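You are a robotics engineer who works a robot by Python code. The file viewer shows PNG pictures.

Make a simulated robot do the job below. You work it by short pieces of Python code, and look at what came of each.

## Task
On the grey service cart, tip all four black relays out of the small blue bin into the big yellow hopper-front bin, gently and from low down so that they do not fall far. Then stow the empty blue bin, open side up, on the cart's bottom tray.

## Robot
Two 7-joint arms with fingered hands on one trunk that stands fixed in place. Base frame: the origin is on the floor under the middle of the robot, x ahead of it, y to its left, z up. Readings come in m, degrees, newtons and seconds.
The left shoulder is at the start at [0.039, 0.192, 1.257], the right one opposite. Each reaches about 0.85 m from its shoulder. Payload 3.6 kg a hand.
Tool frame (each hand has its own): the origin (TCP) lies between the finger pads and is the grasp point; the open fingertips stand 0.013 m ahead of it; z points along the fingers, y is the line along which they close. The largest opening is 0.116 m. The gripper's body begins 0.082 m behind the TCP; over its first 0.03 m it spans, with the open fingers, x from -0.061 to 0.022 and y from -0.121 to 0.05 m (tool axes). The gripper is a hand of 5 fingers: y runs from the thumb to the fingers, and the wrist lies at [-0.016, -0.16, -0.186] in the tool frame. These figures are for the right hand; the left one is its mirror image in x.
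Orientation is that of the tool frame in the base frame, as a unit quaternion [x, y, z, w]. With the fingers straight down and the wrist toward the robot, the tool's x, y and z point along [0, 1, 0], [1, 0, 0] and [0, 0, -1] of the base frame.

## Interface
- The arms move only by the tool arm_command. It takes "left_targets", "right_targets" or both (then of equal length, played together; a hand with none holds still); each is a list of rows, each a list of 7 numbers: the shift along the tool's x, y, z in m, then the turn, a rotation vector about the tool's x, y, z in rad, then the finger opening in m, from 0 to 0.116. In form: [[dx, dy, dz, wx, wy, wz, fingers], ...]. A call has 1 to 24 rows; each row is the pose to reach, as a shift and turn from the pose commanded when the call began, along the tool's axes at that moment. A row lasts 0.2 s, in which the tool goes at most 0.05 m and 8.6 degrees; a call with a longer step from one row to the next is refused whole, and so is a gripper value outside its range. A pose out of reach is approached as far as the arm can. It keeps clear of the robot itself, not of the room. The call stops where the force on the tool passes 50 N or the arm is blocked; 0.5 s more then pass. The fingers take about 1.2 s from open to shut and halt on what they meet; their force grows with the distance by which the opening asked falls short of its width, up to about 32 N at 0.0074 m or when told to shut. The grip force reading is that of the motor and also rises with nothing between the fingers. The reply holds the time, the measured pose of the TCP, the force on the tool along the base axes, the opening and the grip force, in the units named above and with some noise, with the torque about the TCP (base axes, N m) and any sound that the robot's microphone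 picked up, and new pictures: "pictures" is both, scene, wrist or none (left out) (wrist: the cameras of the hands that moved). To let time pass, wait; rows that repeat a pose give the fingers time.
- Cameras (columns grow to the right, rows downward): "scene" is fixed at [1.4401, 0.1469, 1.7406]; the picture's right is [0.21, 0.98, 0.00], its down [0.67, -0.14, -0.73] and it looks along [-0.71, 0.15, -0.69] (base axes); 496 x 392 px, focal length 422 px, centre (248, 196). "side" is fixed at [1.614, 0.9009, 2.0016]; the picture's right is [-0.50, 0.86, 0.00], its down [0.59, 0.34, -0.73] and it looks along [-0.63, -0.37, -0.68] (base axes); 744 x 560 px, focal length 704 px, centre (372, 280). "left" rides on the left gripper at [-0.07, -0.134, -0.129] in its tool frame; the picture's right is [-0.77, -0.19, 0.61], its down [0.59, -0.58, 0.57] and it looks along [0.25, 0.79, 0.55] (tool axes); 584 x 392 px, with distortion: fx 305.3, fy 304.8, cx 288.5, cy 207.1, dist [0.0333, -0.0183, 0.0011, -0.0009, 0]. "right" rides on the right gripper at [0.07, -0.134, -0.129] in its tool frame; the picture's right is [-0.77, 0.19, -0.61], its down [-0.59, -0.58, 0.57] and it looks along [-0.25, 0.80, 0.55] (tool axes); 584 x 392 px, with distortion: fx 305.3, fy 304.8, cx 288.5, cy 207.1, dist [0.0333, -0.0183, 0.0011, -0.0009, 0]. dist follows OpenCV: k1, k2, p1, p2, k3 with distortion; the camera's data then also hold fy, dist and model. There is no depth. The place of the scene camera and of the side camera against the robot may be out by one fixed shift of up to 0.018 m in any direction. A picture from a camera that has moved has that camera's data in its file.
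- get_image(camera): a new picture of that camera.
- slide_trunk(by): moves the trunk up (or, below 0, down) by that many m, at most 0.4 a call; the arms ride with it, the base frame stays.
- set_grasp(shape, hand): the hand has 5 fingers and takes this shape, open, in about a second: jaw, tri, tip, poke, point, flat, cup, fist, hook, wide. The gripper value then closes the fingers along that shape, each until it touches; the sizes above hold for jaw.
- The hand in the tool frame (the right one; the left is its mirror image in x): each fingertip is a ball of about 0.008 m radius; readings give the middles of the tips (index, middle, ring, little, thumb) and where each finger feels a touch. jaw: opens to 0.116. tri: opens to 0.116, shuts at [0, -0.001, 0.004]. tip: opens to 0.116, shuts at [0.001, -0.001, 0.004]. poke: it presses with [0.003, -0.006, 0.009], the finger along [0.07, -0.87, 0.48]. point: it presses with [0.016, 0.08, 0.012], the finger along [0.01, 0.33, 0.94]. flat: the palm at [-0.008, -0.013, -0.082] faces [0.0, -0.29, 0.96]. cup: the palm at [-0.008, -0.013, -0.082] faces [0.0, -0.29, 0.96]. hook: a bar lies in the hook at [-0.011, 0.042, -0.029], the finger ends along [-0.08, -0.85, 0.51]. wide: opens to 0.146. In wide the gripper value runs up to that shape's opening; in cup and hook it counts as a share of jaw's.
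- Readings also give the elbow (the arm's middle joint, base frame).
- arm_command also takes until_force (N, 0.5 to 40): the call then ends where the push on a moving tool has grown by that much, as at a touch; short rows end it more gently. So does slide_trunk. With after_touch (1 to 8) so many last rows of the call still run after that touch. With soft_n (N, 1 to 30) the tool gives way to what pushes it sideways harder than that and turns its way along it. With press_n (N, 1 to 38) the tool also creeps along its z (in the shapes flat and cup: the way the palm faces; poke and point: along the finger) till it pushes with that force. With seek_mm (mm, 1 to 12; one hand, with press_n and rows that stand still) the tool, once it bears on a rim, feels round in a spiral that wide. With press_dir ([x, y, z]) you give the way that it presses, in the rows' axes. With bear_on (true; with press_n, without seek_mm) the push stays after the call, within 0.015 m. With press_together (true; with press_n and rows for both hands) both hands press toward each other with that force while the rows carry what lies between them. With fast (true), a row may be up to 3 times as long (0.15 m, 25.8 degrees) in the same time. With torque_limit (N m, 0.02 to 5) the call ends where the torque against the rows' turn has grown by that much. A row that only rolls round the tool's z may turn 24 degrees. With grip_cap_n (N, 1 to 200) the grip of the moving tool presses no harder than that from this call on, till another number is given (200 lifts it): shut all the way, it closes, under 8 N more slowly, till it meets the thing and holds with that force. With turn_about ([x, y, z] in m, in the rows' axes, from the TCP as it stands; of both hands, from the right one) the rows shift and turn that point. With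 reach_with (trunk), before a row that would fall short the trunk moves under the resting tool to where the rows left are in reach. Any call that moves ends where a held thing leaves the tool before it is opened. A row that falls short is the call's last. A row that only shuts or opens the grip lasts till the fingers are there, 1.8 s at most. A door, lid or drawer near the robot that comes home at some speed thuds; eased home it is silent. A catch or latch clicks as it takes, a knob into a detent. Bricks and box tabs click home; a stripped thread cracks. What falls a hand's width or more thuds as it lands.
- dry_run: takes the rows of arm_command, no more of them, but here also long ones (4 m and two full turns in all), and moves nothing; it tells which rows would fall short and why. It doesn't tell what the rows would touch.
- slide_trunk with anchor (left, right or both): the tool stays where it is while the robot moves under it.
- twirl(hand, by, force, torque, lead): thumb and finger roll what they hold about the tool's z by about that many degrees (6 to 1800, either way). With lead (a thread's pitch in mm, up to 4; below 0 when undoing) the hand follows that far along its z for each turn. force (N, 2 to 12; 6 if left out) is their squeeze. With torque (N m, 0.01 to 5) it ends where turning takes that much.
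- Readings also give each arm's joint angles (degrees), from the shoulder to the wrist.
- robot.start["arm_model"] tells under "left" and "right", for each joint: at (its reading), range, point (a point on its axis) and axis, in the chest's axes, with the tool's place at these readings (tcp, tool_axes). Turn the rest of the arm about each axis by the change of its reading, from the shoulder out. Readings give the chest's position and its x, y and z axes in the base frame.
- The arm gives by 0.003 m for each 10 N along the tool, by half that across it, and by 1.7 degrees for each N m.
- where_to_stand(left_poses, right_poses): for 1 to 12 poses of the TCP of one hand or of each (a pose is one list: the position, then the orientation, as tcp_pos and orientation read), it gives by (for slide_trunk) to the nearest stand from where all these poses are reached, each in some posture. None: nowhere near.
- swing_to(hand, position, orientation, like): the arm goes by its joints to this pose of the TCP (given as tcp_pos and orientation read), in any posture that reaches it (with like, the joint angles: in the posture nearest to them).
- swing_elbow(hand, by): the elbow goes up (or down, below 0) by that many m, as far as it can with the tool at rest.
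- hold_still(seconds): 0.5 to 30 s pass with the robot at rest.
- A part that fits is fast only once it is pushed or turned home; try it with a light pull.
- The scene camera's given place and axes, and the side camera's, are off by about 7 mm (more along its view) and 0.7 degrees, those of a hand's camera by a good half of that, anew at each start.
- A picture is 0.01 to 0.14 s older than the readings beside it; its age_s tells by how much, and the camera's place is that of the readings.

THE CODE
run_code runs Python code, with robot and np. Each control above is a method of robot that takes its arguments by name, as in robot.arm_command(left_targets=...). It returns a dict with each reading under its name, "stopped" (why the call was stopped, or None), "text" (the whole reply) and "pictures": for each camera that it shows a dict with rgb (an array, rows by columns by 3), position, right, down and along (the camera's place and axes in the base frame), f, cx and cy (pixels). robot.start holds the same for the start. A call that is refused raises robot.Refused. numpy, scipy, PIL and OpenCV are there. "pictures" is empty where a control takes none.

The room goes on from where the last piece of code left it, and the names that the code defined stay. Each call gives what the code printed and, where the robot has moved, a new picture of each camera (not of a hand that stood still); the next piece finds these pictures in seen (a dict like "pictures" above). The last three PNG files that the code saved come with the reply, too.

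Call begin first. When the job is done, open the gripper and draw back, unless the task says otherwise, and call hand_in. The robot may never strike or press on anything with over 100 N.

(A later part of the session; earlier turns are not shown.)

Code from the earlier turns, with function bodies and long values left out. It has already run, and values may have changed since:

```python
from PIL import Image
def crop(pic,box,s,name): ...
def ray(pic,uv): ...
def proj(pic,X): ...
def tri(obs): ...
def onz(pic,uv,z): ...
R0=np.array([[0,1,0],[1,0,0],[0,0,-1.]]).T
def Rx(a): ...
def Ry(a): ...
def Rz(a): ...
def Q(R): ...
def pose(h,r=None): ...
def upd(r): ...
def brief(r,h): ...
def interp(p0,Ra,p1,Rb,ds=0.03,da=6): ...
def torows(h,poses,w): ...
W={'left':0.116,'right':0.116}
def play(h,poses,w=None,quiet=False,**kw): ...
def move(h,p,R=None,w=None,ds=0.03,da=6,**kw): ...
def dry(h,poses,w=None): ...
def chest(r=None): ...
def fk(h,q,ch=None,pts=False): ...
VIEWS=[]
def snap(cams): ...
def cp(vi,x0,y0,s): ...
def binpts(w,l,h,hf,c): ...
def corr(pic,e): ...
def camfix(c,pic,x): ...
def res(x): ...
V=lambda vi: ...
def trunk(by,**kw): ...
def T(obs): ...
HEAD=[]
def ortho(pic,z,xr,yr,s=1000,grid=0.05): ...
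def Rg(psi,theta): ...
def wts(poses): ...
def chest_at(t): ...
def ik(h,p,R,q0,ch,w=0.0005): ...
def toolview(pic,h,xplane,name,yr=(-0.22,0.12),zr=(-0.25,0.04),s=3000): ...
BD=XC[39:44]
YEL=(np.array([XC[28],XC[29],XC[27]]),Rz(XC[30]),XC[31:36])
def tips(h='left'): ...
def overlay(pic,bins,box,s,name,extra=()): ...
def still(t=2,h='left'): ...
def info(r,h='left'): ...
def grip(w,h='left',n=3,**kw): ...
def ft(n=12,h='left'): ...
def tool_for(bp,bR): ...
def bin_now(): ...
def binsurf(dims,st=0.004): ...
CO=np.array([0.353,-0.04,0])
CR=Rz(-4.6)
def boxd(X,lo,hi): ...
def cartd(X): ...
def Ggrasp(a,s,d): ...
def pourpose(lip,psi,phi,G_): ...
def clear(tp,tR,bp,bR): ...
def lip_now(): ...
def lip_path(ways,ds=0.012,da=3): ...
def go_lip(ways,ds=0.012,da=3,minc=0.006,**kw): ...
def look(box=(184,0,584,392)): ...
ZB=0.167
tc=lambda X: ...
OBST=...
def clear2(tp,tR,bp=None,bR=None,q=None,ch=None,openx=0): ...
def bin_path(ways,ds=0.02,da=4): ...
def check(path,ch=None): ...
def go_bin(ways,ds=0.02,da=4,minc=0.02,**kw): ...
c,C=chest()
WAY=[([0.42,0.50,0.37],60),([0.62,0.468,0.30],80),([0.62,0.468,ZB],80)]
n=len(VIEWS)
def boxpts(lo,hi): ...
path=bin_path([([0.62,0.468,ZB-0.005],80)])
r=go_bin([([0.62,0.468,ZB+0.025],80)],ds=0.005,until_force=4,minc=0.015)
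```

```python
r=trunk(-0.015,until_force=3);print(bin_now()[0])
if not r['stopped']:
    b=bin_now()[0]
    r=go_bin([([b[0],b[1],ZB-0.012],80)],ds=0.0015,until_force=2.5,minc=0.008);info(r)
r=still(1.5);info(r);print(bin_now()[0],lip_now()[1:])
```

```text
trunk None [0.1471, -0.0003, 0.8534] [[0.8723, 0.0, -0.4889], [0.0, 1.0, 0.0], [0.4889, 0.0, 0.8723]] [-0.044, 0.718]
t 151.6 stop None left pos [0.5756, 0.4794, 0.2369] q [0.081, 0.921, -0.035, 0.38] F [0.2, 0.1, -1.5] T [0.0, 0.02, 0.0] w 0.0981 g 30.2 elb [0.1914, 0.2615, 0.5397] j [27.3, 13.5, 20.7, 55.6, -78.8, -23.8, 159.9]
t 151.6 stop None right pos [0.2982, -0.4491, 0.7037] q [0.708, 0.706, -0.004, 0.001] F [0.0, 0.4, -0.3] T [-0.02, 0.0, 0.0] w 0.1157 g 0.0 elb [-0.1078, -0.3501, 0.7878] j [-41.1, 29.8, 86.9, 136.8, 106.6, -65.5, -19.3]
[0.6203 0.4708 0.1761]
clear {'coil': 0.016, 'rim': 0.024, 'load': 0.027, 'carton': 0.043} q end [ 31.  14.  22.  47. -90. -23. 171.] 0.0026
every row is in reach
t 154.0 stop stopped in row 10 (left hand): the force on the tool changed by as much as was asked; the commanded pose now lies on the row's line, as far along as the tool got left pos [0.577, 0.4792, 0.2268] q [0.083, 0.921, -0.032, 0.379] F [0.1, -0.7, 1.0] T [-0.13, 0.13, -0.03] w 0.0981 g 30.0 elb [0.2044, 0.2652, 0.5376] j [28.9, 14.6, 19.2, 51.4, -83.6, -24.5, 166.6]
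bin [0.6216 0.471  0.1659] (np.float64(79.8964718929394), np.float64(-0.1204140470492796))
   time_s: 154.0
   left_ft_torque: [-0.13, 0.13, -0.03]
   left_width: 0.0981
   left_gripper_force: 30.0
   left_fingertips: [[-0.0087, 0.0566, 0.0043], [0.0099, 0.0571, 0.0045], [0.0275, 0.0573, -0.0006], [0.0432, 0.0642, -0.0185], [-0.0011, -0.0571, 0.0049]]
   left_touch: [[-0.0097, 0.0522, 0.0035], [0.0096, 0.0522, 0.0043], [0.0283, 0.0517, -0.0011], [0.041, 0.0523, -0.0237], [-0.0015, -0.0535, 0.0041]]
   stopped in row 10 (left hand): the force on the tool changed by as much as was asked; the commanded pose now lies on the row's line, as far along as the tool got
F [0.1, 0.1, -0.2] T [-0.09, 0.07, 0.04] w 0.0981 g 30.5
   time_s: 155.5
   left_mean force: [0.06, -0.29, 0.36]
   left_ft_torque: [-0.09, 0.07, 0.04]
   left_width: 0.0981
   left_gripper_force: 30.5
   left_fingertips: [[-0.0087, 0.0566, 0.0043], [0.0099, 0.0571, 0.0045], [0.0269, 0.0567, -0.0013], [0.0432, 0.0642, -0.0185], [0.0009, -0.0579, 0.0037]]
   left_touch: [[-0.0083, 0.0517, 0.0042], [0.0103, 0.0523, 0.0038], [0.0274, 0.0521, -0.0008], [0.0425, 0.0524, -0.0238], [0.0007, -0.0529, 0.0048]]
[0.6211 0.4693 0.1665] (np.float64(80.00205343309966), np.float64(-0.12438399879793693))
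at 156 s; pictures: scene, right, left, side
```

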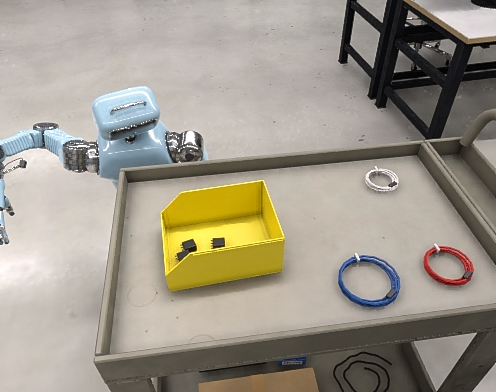

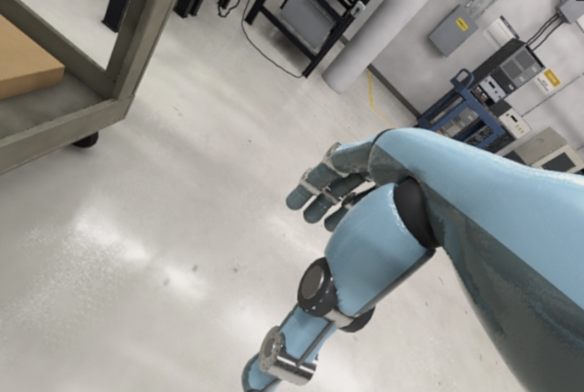

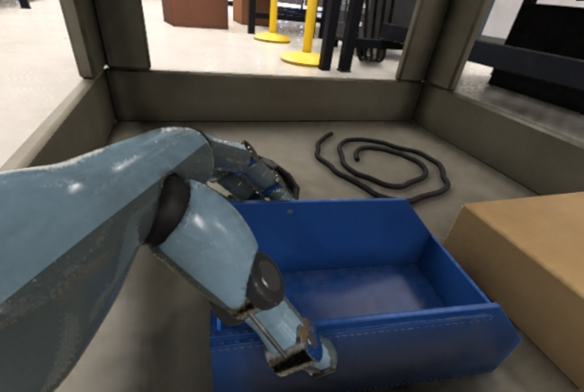

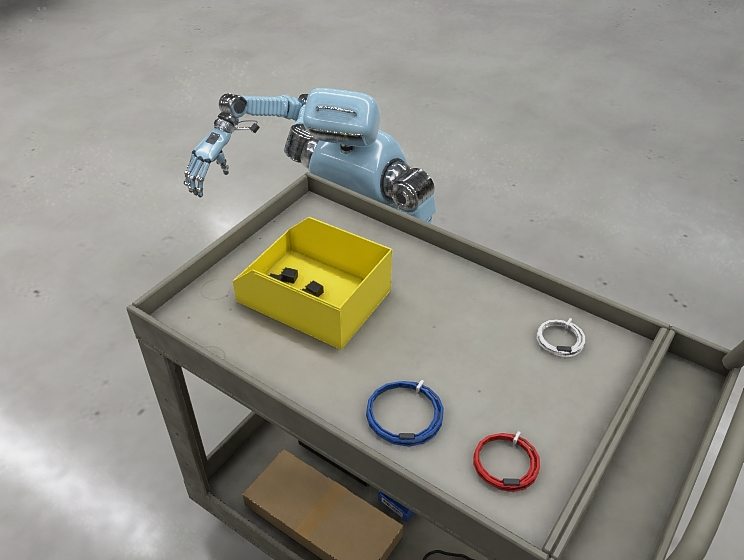

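```python
STOW=bin_now()
grip(0.11,n=3);r=grip(0.135,n=3)
p,R=pose('left')
r=move('left',p+[0,0,0.05],R,ds=0.005,until_force=3);info(r)
if not r['stopped']:r=move('left',p+[-0.02,0,0.13],R,ds=0.012);info(r)
snap(['left','side'])
overlay(V(len(VIEWS)-2),[STOW],(0,0,584,392),2.2,'a.png')
```

```text
t 156.9 stop None left pos [0.5766, 0.4775, 0.2273] q [0.082, 0.92, -0.03, 0.381] F [-1.0, 0.5, 0.1] T [0.0, -0.01, -0.02] w 0.1107 g 0.0 elb [0.2014, 0.2668, 0.5358] j [28.8, 14.6, 18.9, 51.4, -84.2, -24.9, 167.2]
   time_s: 156.9
   left_mean force: [-0.31, -0.21, 0.34]
   left_ft_torque: [0.0, -0.01, -0.02]
   left_width: 0.1107
   left_gripper_force: 0.0
   left_fingertips: [[-0.0097, 0.0637, 0.006], [0.0104, 0.063, 0.0053], [0.0276, 0.0638, 0.0009], [0.0431, 0.065, -0.0189], [0.0005, -0.0641, 0.0036]]
t 158.1 stop None left pos [0.5767, 0.4774, 0.2273] q [0.082, 0.92, -0.03, 0.381] F [-1.6, 0.4, -1.4] T [0.02, 0.0, 0.03] w 0.1355 g 0.0 elb [0.2014, 0.2668, 0.5358] j [28.9, 14.6, 18.9, 51.4, -84.2, -24.9, 167.2]
   time_s: 158.1
   left_mean force: [-0.31, -0.11, 0.06]
   left_ft_torque: [0.02, 0.0, 0.03]
   left_width: 0.1355
   left_gripper_force: 0.0
   left_fingertips: [[-0.0082, 0.0748, -0.0004], [0.0098, 0.0744, -0.0014], [0.0271, 0.0762, -0.0045], [0.044, 0.0699, -0.0244], [0.0, -0.076, -0.002]]
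t 160.5 stop None left pos [0.5743, 0.4795, 0.2765] q [0.082, 0.921, -0.031, 0.38] F [-1.5, 0.7, -0.1] T [-0.04, 0.01, 0.01] w 0.1355 g 0.1 elb [0.1686, 0.2583, 0.532] j [22.7, 11.9, 21.5, 70.5, -59.3, -26.5, 137.7]
   time_s: 160.5
   left_ft_torque: [-0.04, 0.01, 0.01]
   left_width: 0.1355
   left_gripper_force: 0.1
   left_fingertips: [[-0.0082, 0.0748, -0.0004], [0.0098, 0.0744, -0.0014], [0.0271, 0.0762, -0.0045], [0.044, 0.0699, -0.0244], [0.0, -0.076, -0.002]]
t 162.3 stop None left pos [0.5593, 0.476, 0.3578] q [0.082, 0.921, -0.031, 0.38] F [-0.5, 0.1, -0.5] T [0.0, -0.01, 0.0] w 0.1355 g 0.1 elb [0.1155, 0.2755, 0.5452] j [13.4, 14.7, 17.7, 94.7, -36.9, -39.4, 118.5]
   time_s: 162.3
   left_ft_torque: [0.0, -0.01, 0.0]
   left_width: 0.1355
   left_gripper_force: 0.1
   left_fingertips: [[-0.0082, 0.0748, -0.0004], [0.0098, 0.0744, -0.0014], [0.0271, 0.0762, -0.0045], [0.044, 0.0699, -0.0244], [0.0, -0.076, -0.002]]
left view 56
side view 57
at 162 s; pictures: scene, left, side, a.png
```

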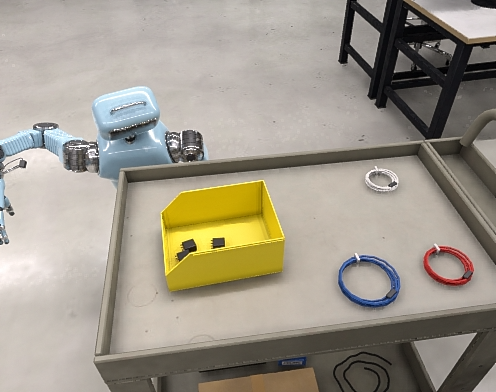

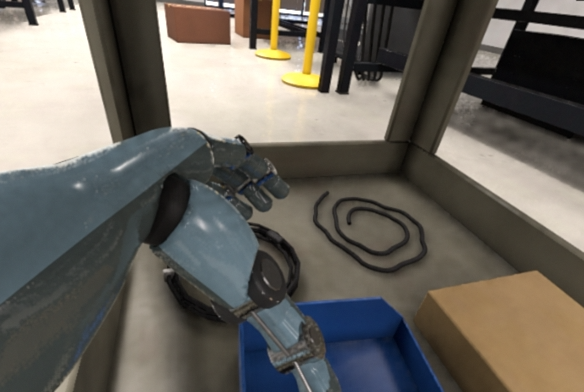

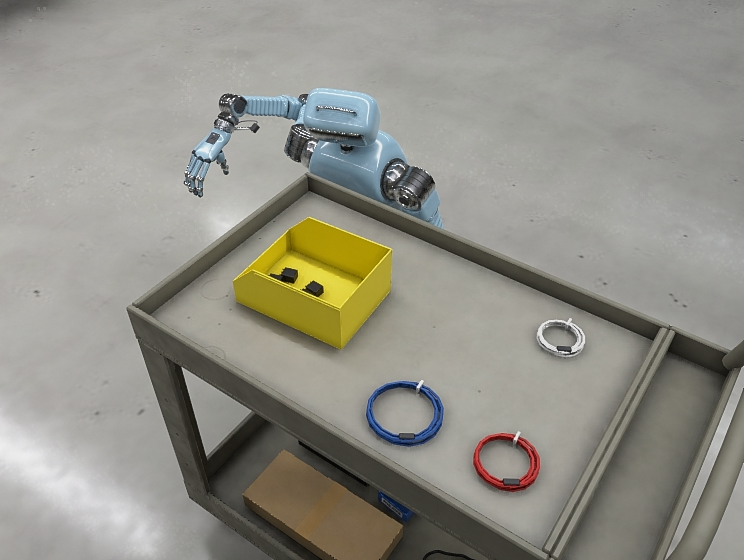

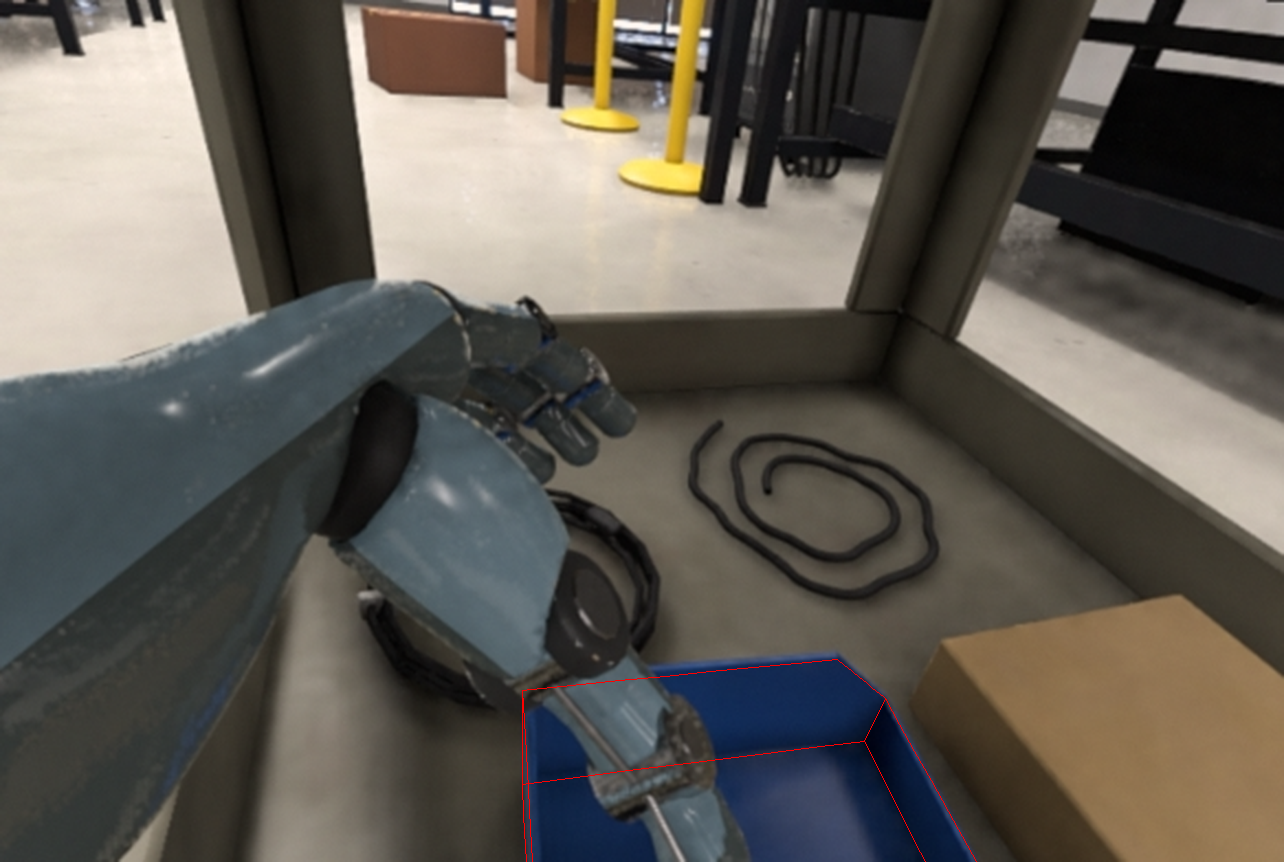

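```python
def go_tool(ways,ds=0.02,da=4,minc=0.03,**kw):
    p0,Ra=pose('left');path=[]
    for p,R in ways:path+=interp(p0,Ra,np.array(p,float),R,ds,da);p0,Ra=np.array(p,float),R
    assert check([x+(None,None) for x in path])>minc
    d=robot.dry_run(left_targets=torows('left',path[::-max(1,-(-len(path)//23))][::-1],W['left']))['text'].split('\n')[0];print(d)
    assert 'every row is in reach' in d
    return play('left',path,**kw)
r=go_tool([([0.40,0.53,0.43],Rg(55,-40)),([0.26,0.55,0.52],Rg(20,-25))])
trunk(0.075)
r=go_tool([([0.27,0.53,0.63],Rg(-5,0))])
snap(['left'])
overlay(V(len(VIEWS)-1),[],(230,0,584,392),3.2,'a.png')
Image.fromarray(ortho(V(len(VIEWS)-1),0.168,(0.3,1.0),(0.1,0.95),1300)).save('b.png')
```

```text
clear {'load': 0.098, 'rim': 0.121, 'drivers': 0.136, 'top': 0.148, 'toprim': 0.151} q end [-54.  47.  38.  98. -17.  34. 110.] 0.0
every row is in reach
t 166.6 stop None left pos [0.2561, 0.5499, 0.5183] q [0.559, 0.801, -0.123, 0.178] F [0.0, -0.3, -0.4] T [0.02, -0.03, 0.01] w 0.1355 g 0.1 elb [-0.0767, 0.4019, 0.8521] j [-53.7, 46.4, 38.3, 98.2, -18.1, 35.0, 110.2]
trunk None [0.115, -0.0008, 0.9275] [[0.9239, 0.0, -0.3827], [0.0, 1.0, -0.0001], [0.3827, 0.0001, 0.9239]] [-0.12, 0.643]
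t 168.1 stop None left pos [0.2571, 0.5497, 0.593] q [0.557, 0.801, -0.123, 0.18] F [0.3, -1.3, -0.9] T [0.0, -0.02, 0.0] w 0.1355 g 0.1 elb [-0.0705, 0.4371, 0.9594] j [-63.2, 59.5, 30.9, 99.1, 5.9, 29.0, 93.4]
t 168.1 stop None right pos [0.299, -0.4488, 0.7794] q [0.707, 0.707, -0.003, -0.002] F [0.1, -0.4, 0.6] T [0.0, -0.01, 0.02] w 0.1157 g 0.1 elb [-0.1136, -0.3799, 0.8569] j [-43.8, 37.5, 83.0, 136.7, 100.9, -65.2, -12.1]
clear {'top': 0.096, 'toprim': 0.096, 'legL': 0.237, 'legR': 0.262} q end [-65.  54.  46. 110. -34.  29. 101.] 0.0
every row is in reach
t 170.3 stop None left pos [0.2705, 0.5286, 0.6307] q [0.739, 0.674, 0.002, -0.002] F [0.1, 0.2, 1.0] T [0.01, 0.01, -0.03] w 0.1355 g 0.0 elb [-0.0894, 0.4225, 0.9713] j [-66.5, 54.7, 46.1, 111.0, -31.6, 27.7, 99.0]
left view 58
at 170 s; pictures: scene, right, left, side, a.png, b.png
```

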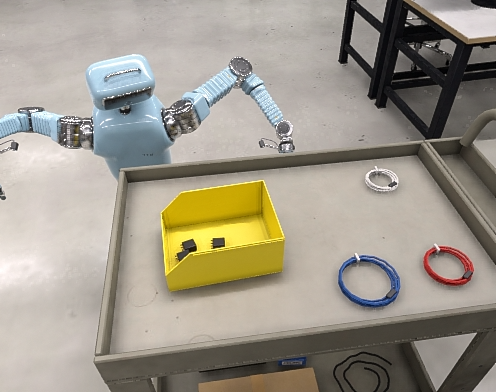

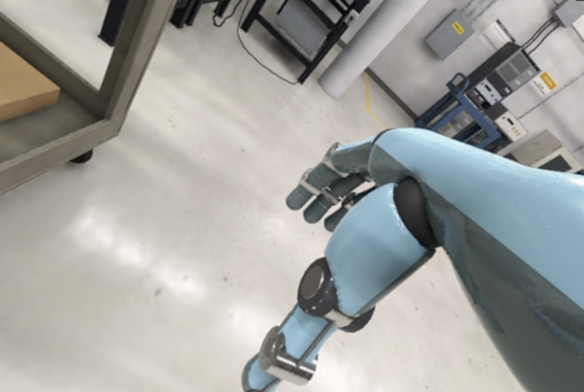

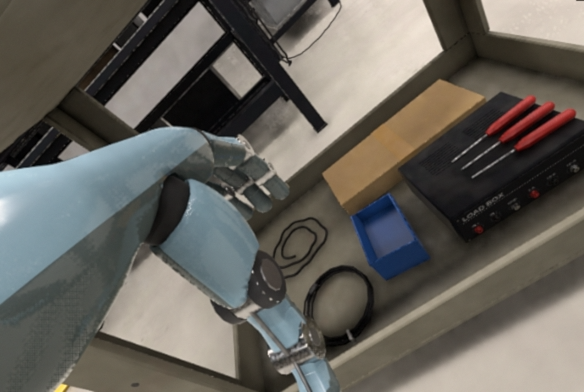

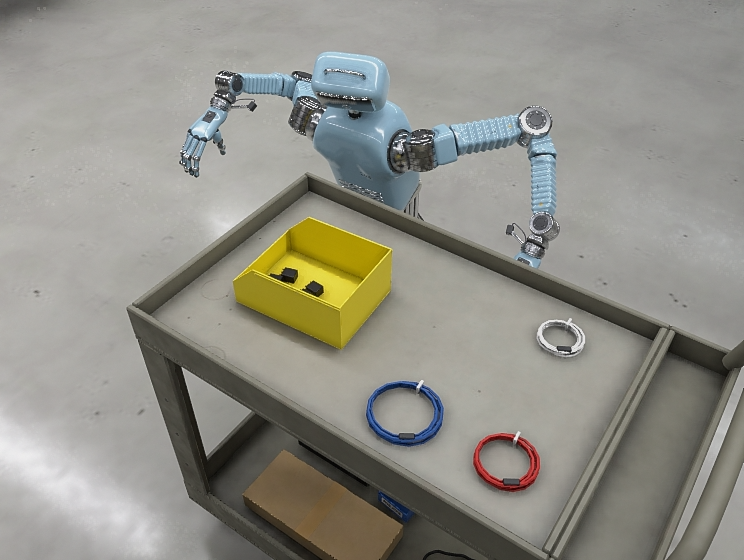

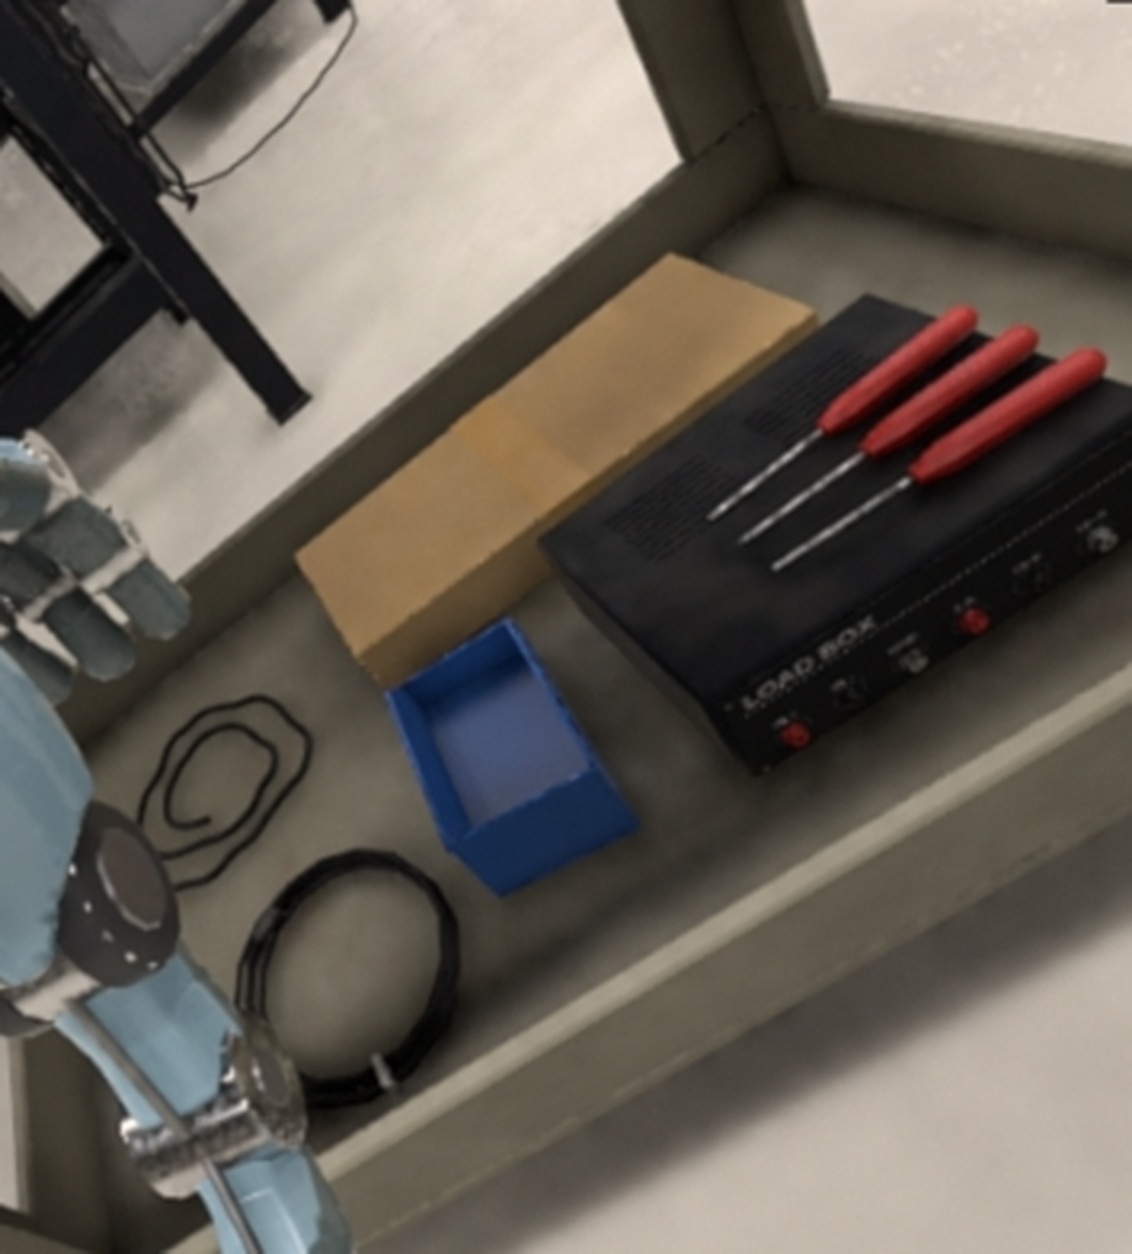

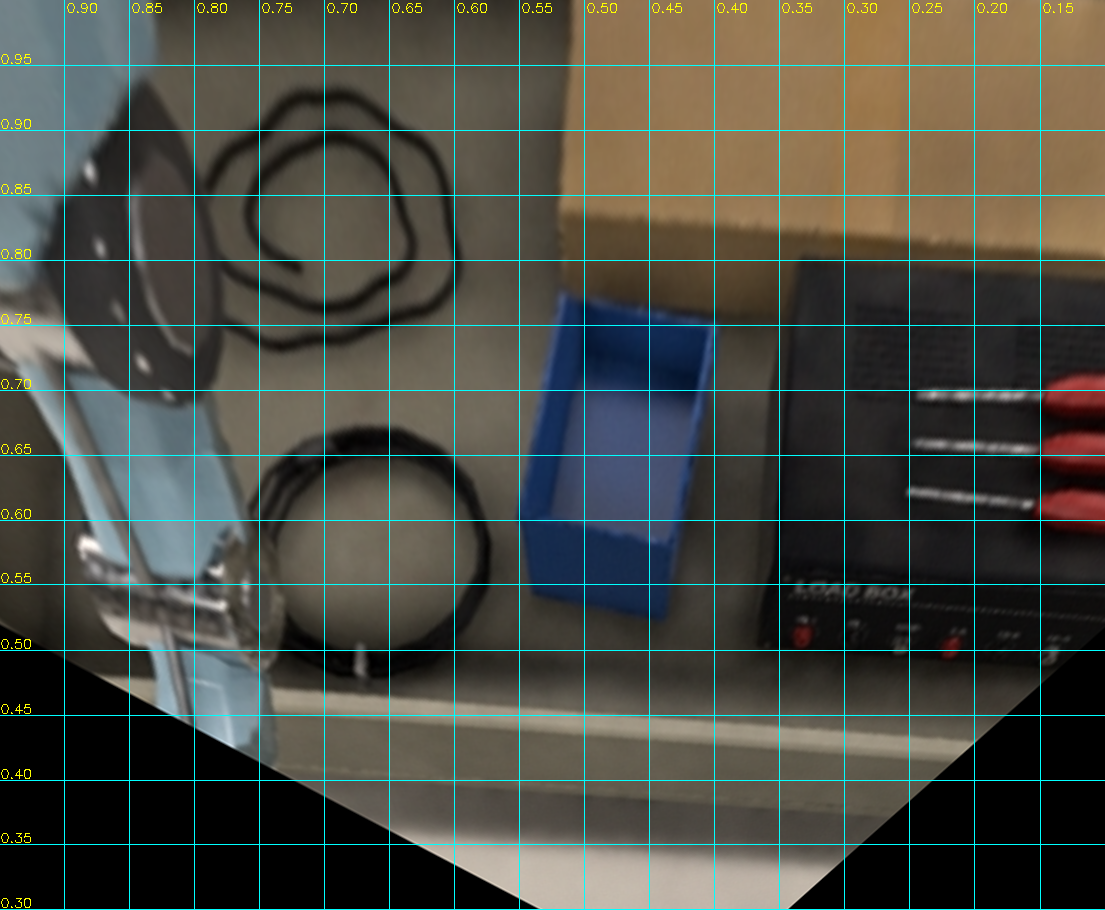

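```python
r=upd(robot.swing_elbow(hand='left',by=-0.12));brief(r,'left')
r=go_tool([([0.20,0.60,0.66],Rg(10,0))])
for i in range(3):
    r=trunk(0.11)
    if r['stopped'] or r['left_tcp_pos'][0]>0.26:break
```

```text
t 171.6 stop None left pos [0.27, 0.5285, 0.6311] q [0.738, 0.675, 0.002, -0.003] F [-0.9, 0.3, 0.0] T [0.01, 0.0, -0.01] w 0.1355 g 0.0 elb [-0.1129, 0.3796, 0.8526] j [-45.2, 38.2, 55.7, 111.9, -70.2, 49.6, 127.0]
clear {'top': 0.099, 'toprim': 0.099, 'legL': 0.238, 'legR': 0.259} q end [-50.  34.  63. 104. -66.  51. 129.] 0.0
every row is in reach
t 173.4 stop None left pos [0.2021, 0.6008, 0.6604] q [0.644, 0.765, -0.003, 0.0] F [0.4, -0.4, -0.5] T [-0.03, -0.01, 0.02] w 0.1355 g 0.0 elb [-0.1331, 0.3605, 0.8733] j [-49.9, 34.5, 63.0, 103.9, -66.5, 50.6, 129.1]
trunk None [0.072, -0.0001, 1.0385] [[0.9718, 0.0, -0.236], [0.0, 1.0, 0.0], [0.236, 0.0, 0.9718]] [-0.23, 0.533]
t 175.4 stop None left pos [0.1999, 0.6007, 0.7694] q [0.643, 0.766, -0.004, 0.0] F [-0.2, 0.4, 0.4] T [0.02, 0.02, 0.02] w 0.1355 g 0.0 elb [-0.156, 0.3992, 1.0497] j [-66.9, 49.3, 52.8, 104.6, -54.5, 33.9, 126.9]
t 175.4 stop None right pos [0.2978, -0.4495, 0.8889] q [0.707, 0.708, -0.003, 0.0] F [-0.1, -0.5, 0.4] T [-0.02, 0.0, -0.03] w 0.1157 g 0.1 elb [-0.1227, -0.4188, 0.9547] j [-43.2, 46.5, 75.9, 135.6, 92.3, -67.4, -3.8]
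trunk None [0.0378, 0.0002, 1.1491] [[0.9924, 0.0, -0.1229], [0.0, 1.0, 0.0], [0.1229, 0.0, 0.9924]] [-0.34, 0.423]
t 177.3 stop None left pos [0.202, 0.6009, 0.8794] q [0.644, 0.765, -0.002, 0.003] F [-0.2, 0.1, 0.4] T [0.01, -0.06, 0.05] w 0.1355 g 0.0 elb [-0.1757, 0.4092, 1.1377] j [-66.2, 52.7, 51.6, 104.8, -65.2, 34.9, 137.4]
t 177.3 stop None right pos [0.2993, -0.4499, 1.0001] q [0.707, 0.708, -0.003, 0.0] F [0.2, 0.1, -0.8] T [0.0, 0.02, 0.02] w 0.1157 g 0.1 elb [-0.1158, -0.4401, 1.0479] j [-39.7, 52.2, 68.9, 133.6, 86.1, -71.3, 0.9]
trunk None [0.0161, -0.0003, 1.2558] [[0.9987, 0.0, -0.0517], [0.0, 1.0, 0.0], [0.0517, 0.0, 0.9987]] [-0.45, 0.313]
t 179.2 stop None left pos [0.202, 0.6013, 0.9888] q [0.644, 0.765, -0.002, 0.003] F [-0.3, 1.0, 0.2] T [-0.01, -0.02, 0.02] w 0.1355 g 0.0 elb [-0.1877, 0.4218, 1.2357] j [-66.6, 55.6, 50.7, 104.9, -70.6, 35.3, 143.5]
t 179.2 stop None right pos [0.2982, -0.4493, 1.1088] q [0.707, 0.707, -0.003, 0.003] F [0.1, -0.2, -1.2] T [0.02, -0.03, -0.01] w 0.1157 g 0.1 elb [-0.1085, -0.4515, 1.1437] j [-36.5, 55.2, 64.1, 132.0, 82.6, -74.0, 3.2]
at 179 s; pictures: scene, right, left, side
```

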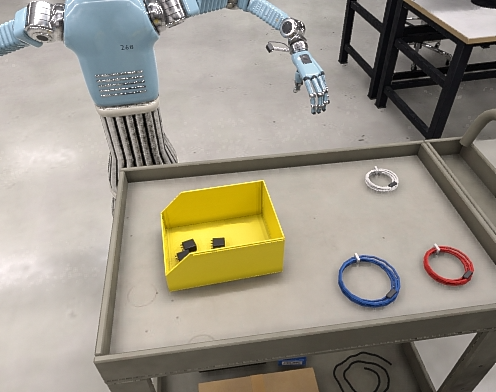

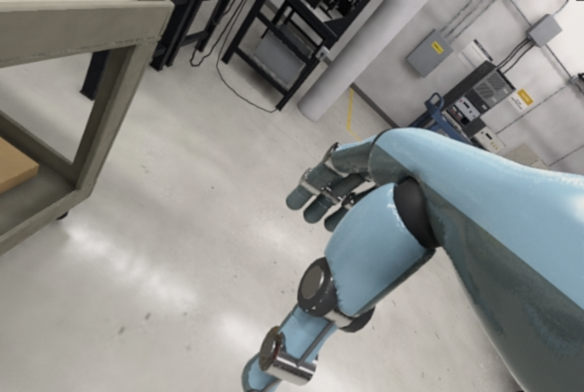

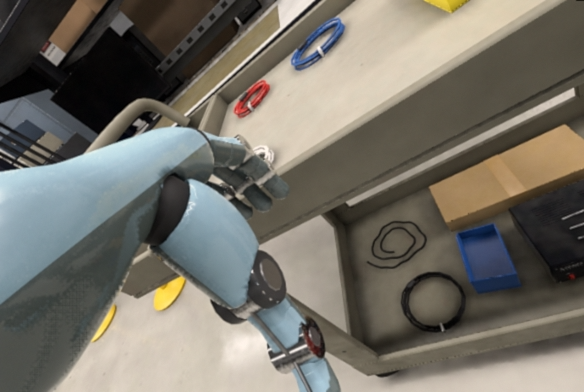

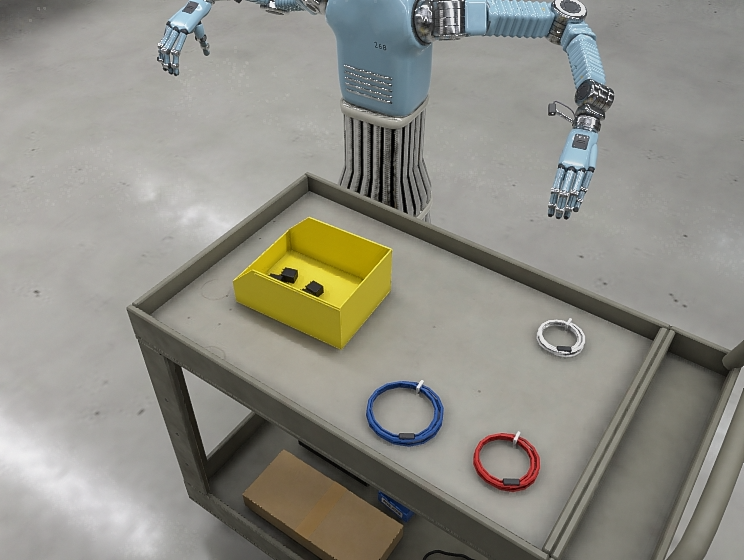

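```python
ways=[(np.array([0.42,-0.28,1.22]),Rz(10)@R0),(np.array([0.56,0.03,1.22]),Rz(25)@R0)]
d=dry('right',ways);assert 'every row is in reach' in d['text']
for p,R in ways:move('right',p,R)
snap(['right']);overlay(V(len(VIEWS)-1),[YEL],(0,60,330,392),3.2,'a.png')
move('right',*ways[0]);move('right',[0.32,-0.40,1.18],R0)
```

```text
every row is in reach
right fingertips at the last pose, as now bent (base frame): [[0.617, 0.066, 1.216], [0.625, 0.049, 1.215], [0.632, 0.032, 1.22], [0.639, 0.018, 1.24], [0.5, 0.002, 1.217]]
t 181.3 stop None right pos [0.4192, -0.2796, 1.222] q [0.644, 0.765, -0.001, -0.002] F [-0.6, 1.0, 0.8] T [0.01, -0.03, 0.0] w 0.1157 g 0.0 elb [0.0491, -0.4946, 1.3286] j [-17.7, 100.8, 47.8, 129.3, 89.2, -63.6, 37.5]
t 185.1 stop None right pos [0.5608, 0.0312, 1.2197] q [0.535, 0.845, -0.001, -0.003] F [-0.2, -0.5, -0.1] T [0.03, 0.0, -0.01] w 0.1157 g 0.0 elb [0.3504, -0.2953, 1.2734] j [81.9, 41.1, -42.1, 104.5, 57.4, -85.9, 46.6]
right view 59
t 188.0 stop None right pos [0.4199, -0.2817, 1.219] q [0.644, 0.765, 0.004, 0.004] F [-0.3, 1.0, -0.2] T [-0.03, 0.03, 0.01] w 0.1157 g 0.0 elb [0.0857, -0.5005, 1.257] j [11.9, 86.6, 26.5, 132.1, 82.8, -78.8, 36.3]
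t 189.7 stop None right pos [0.32, -0.3969, 1.1796] q [0.707, 0.707, 0.002, -0.002] F [0.2, 0.3, 0.0] T [0.01, 0.0, 0.0] w 0.1157 g 0.0 elb [-0.0003, -0.4742, 1.1319] j [-10.5, 60.9, 62.6, 136.5, 82.1, -98.0, 18.6]
at 190 s; pictures: scene, right, side, a.png
```

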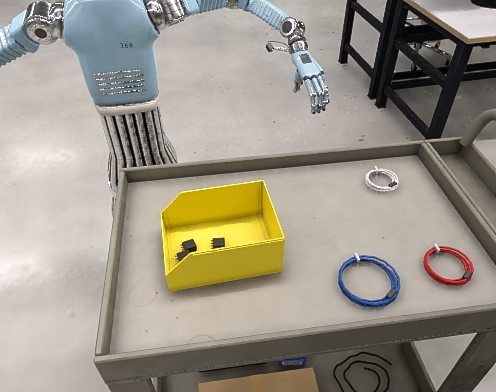

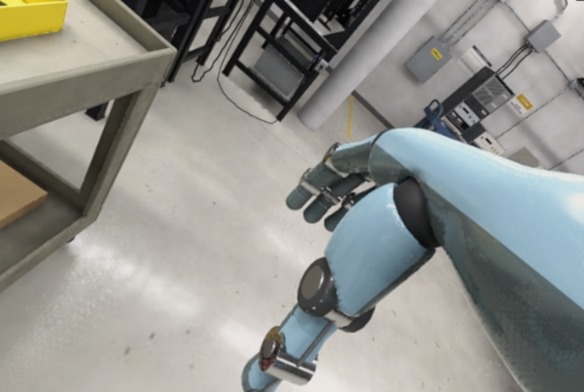

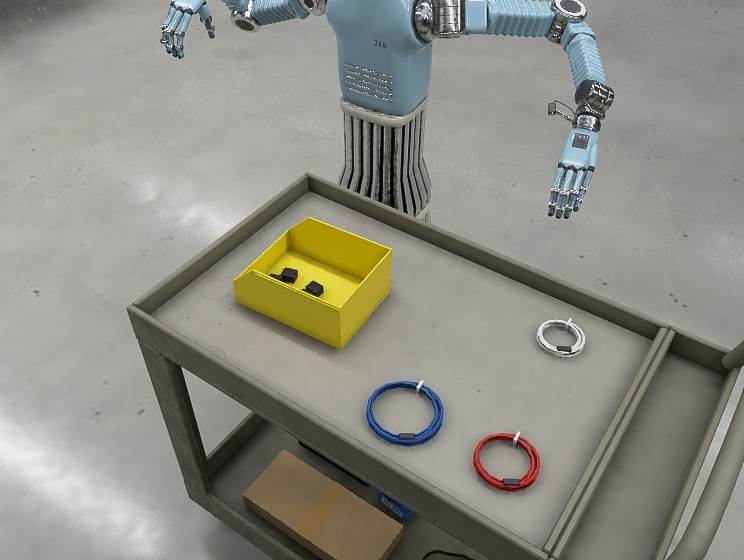

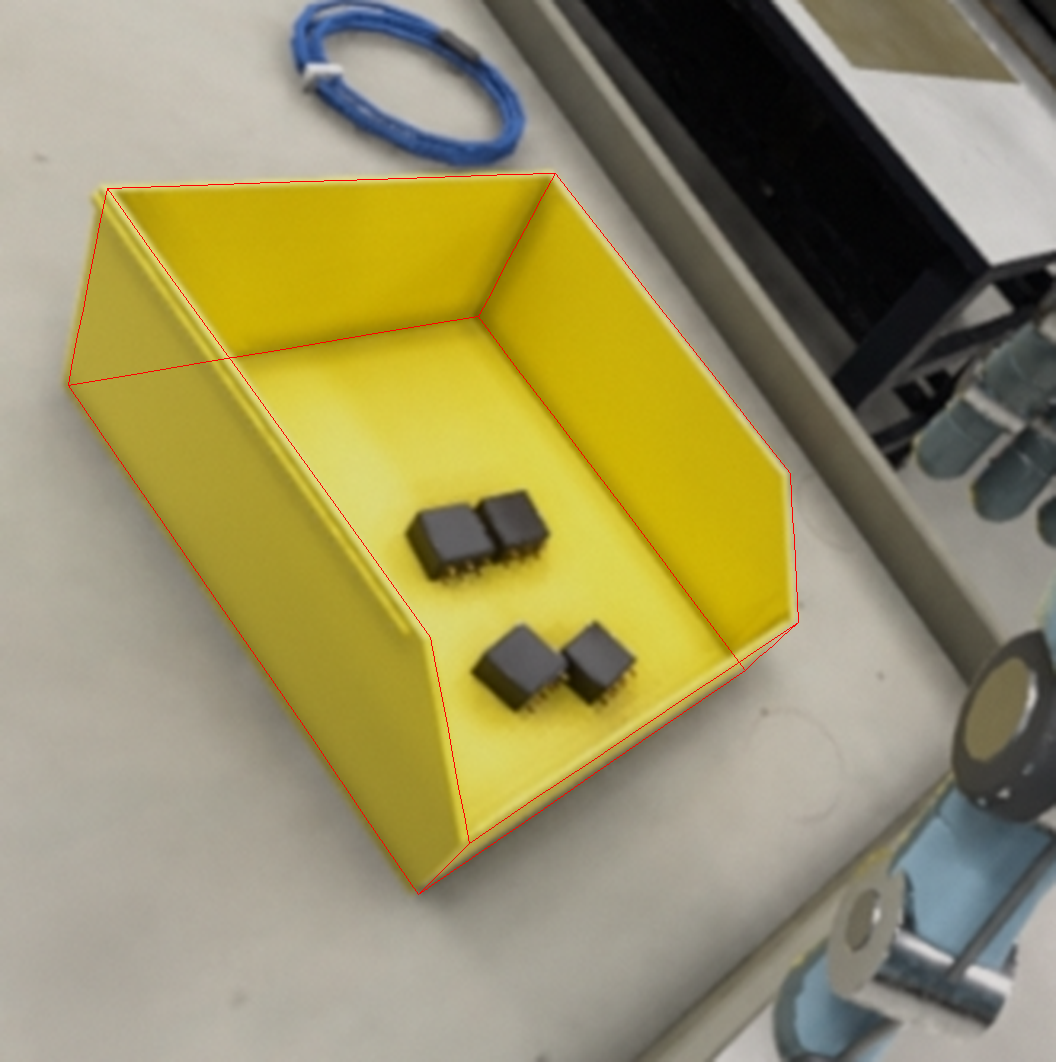

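Request:
hand_in()

```text
Handed in.
```

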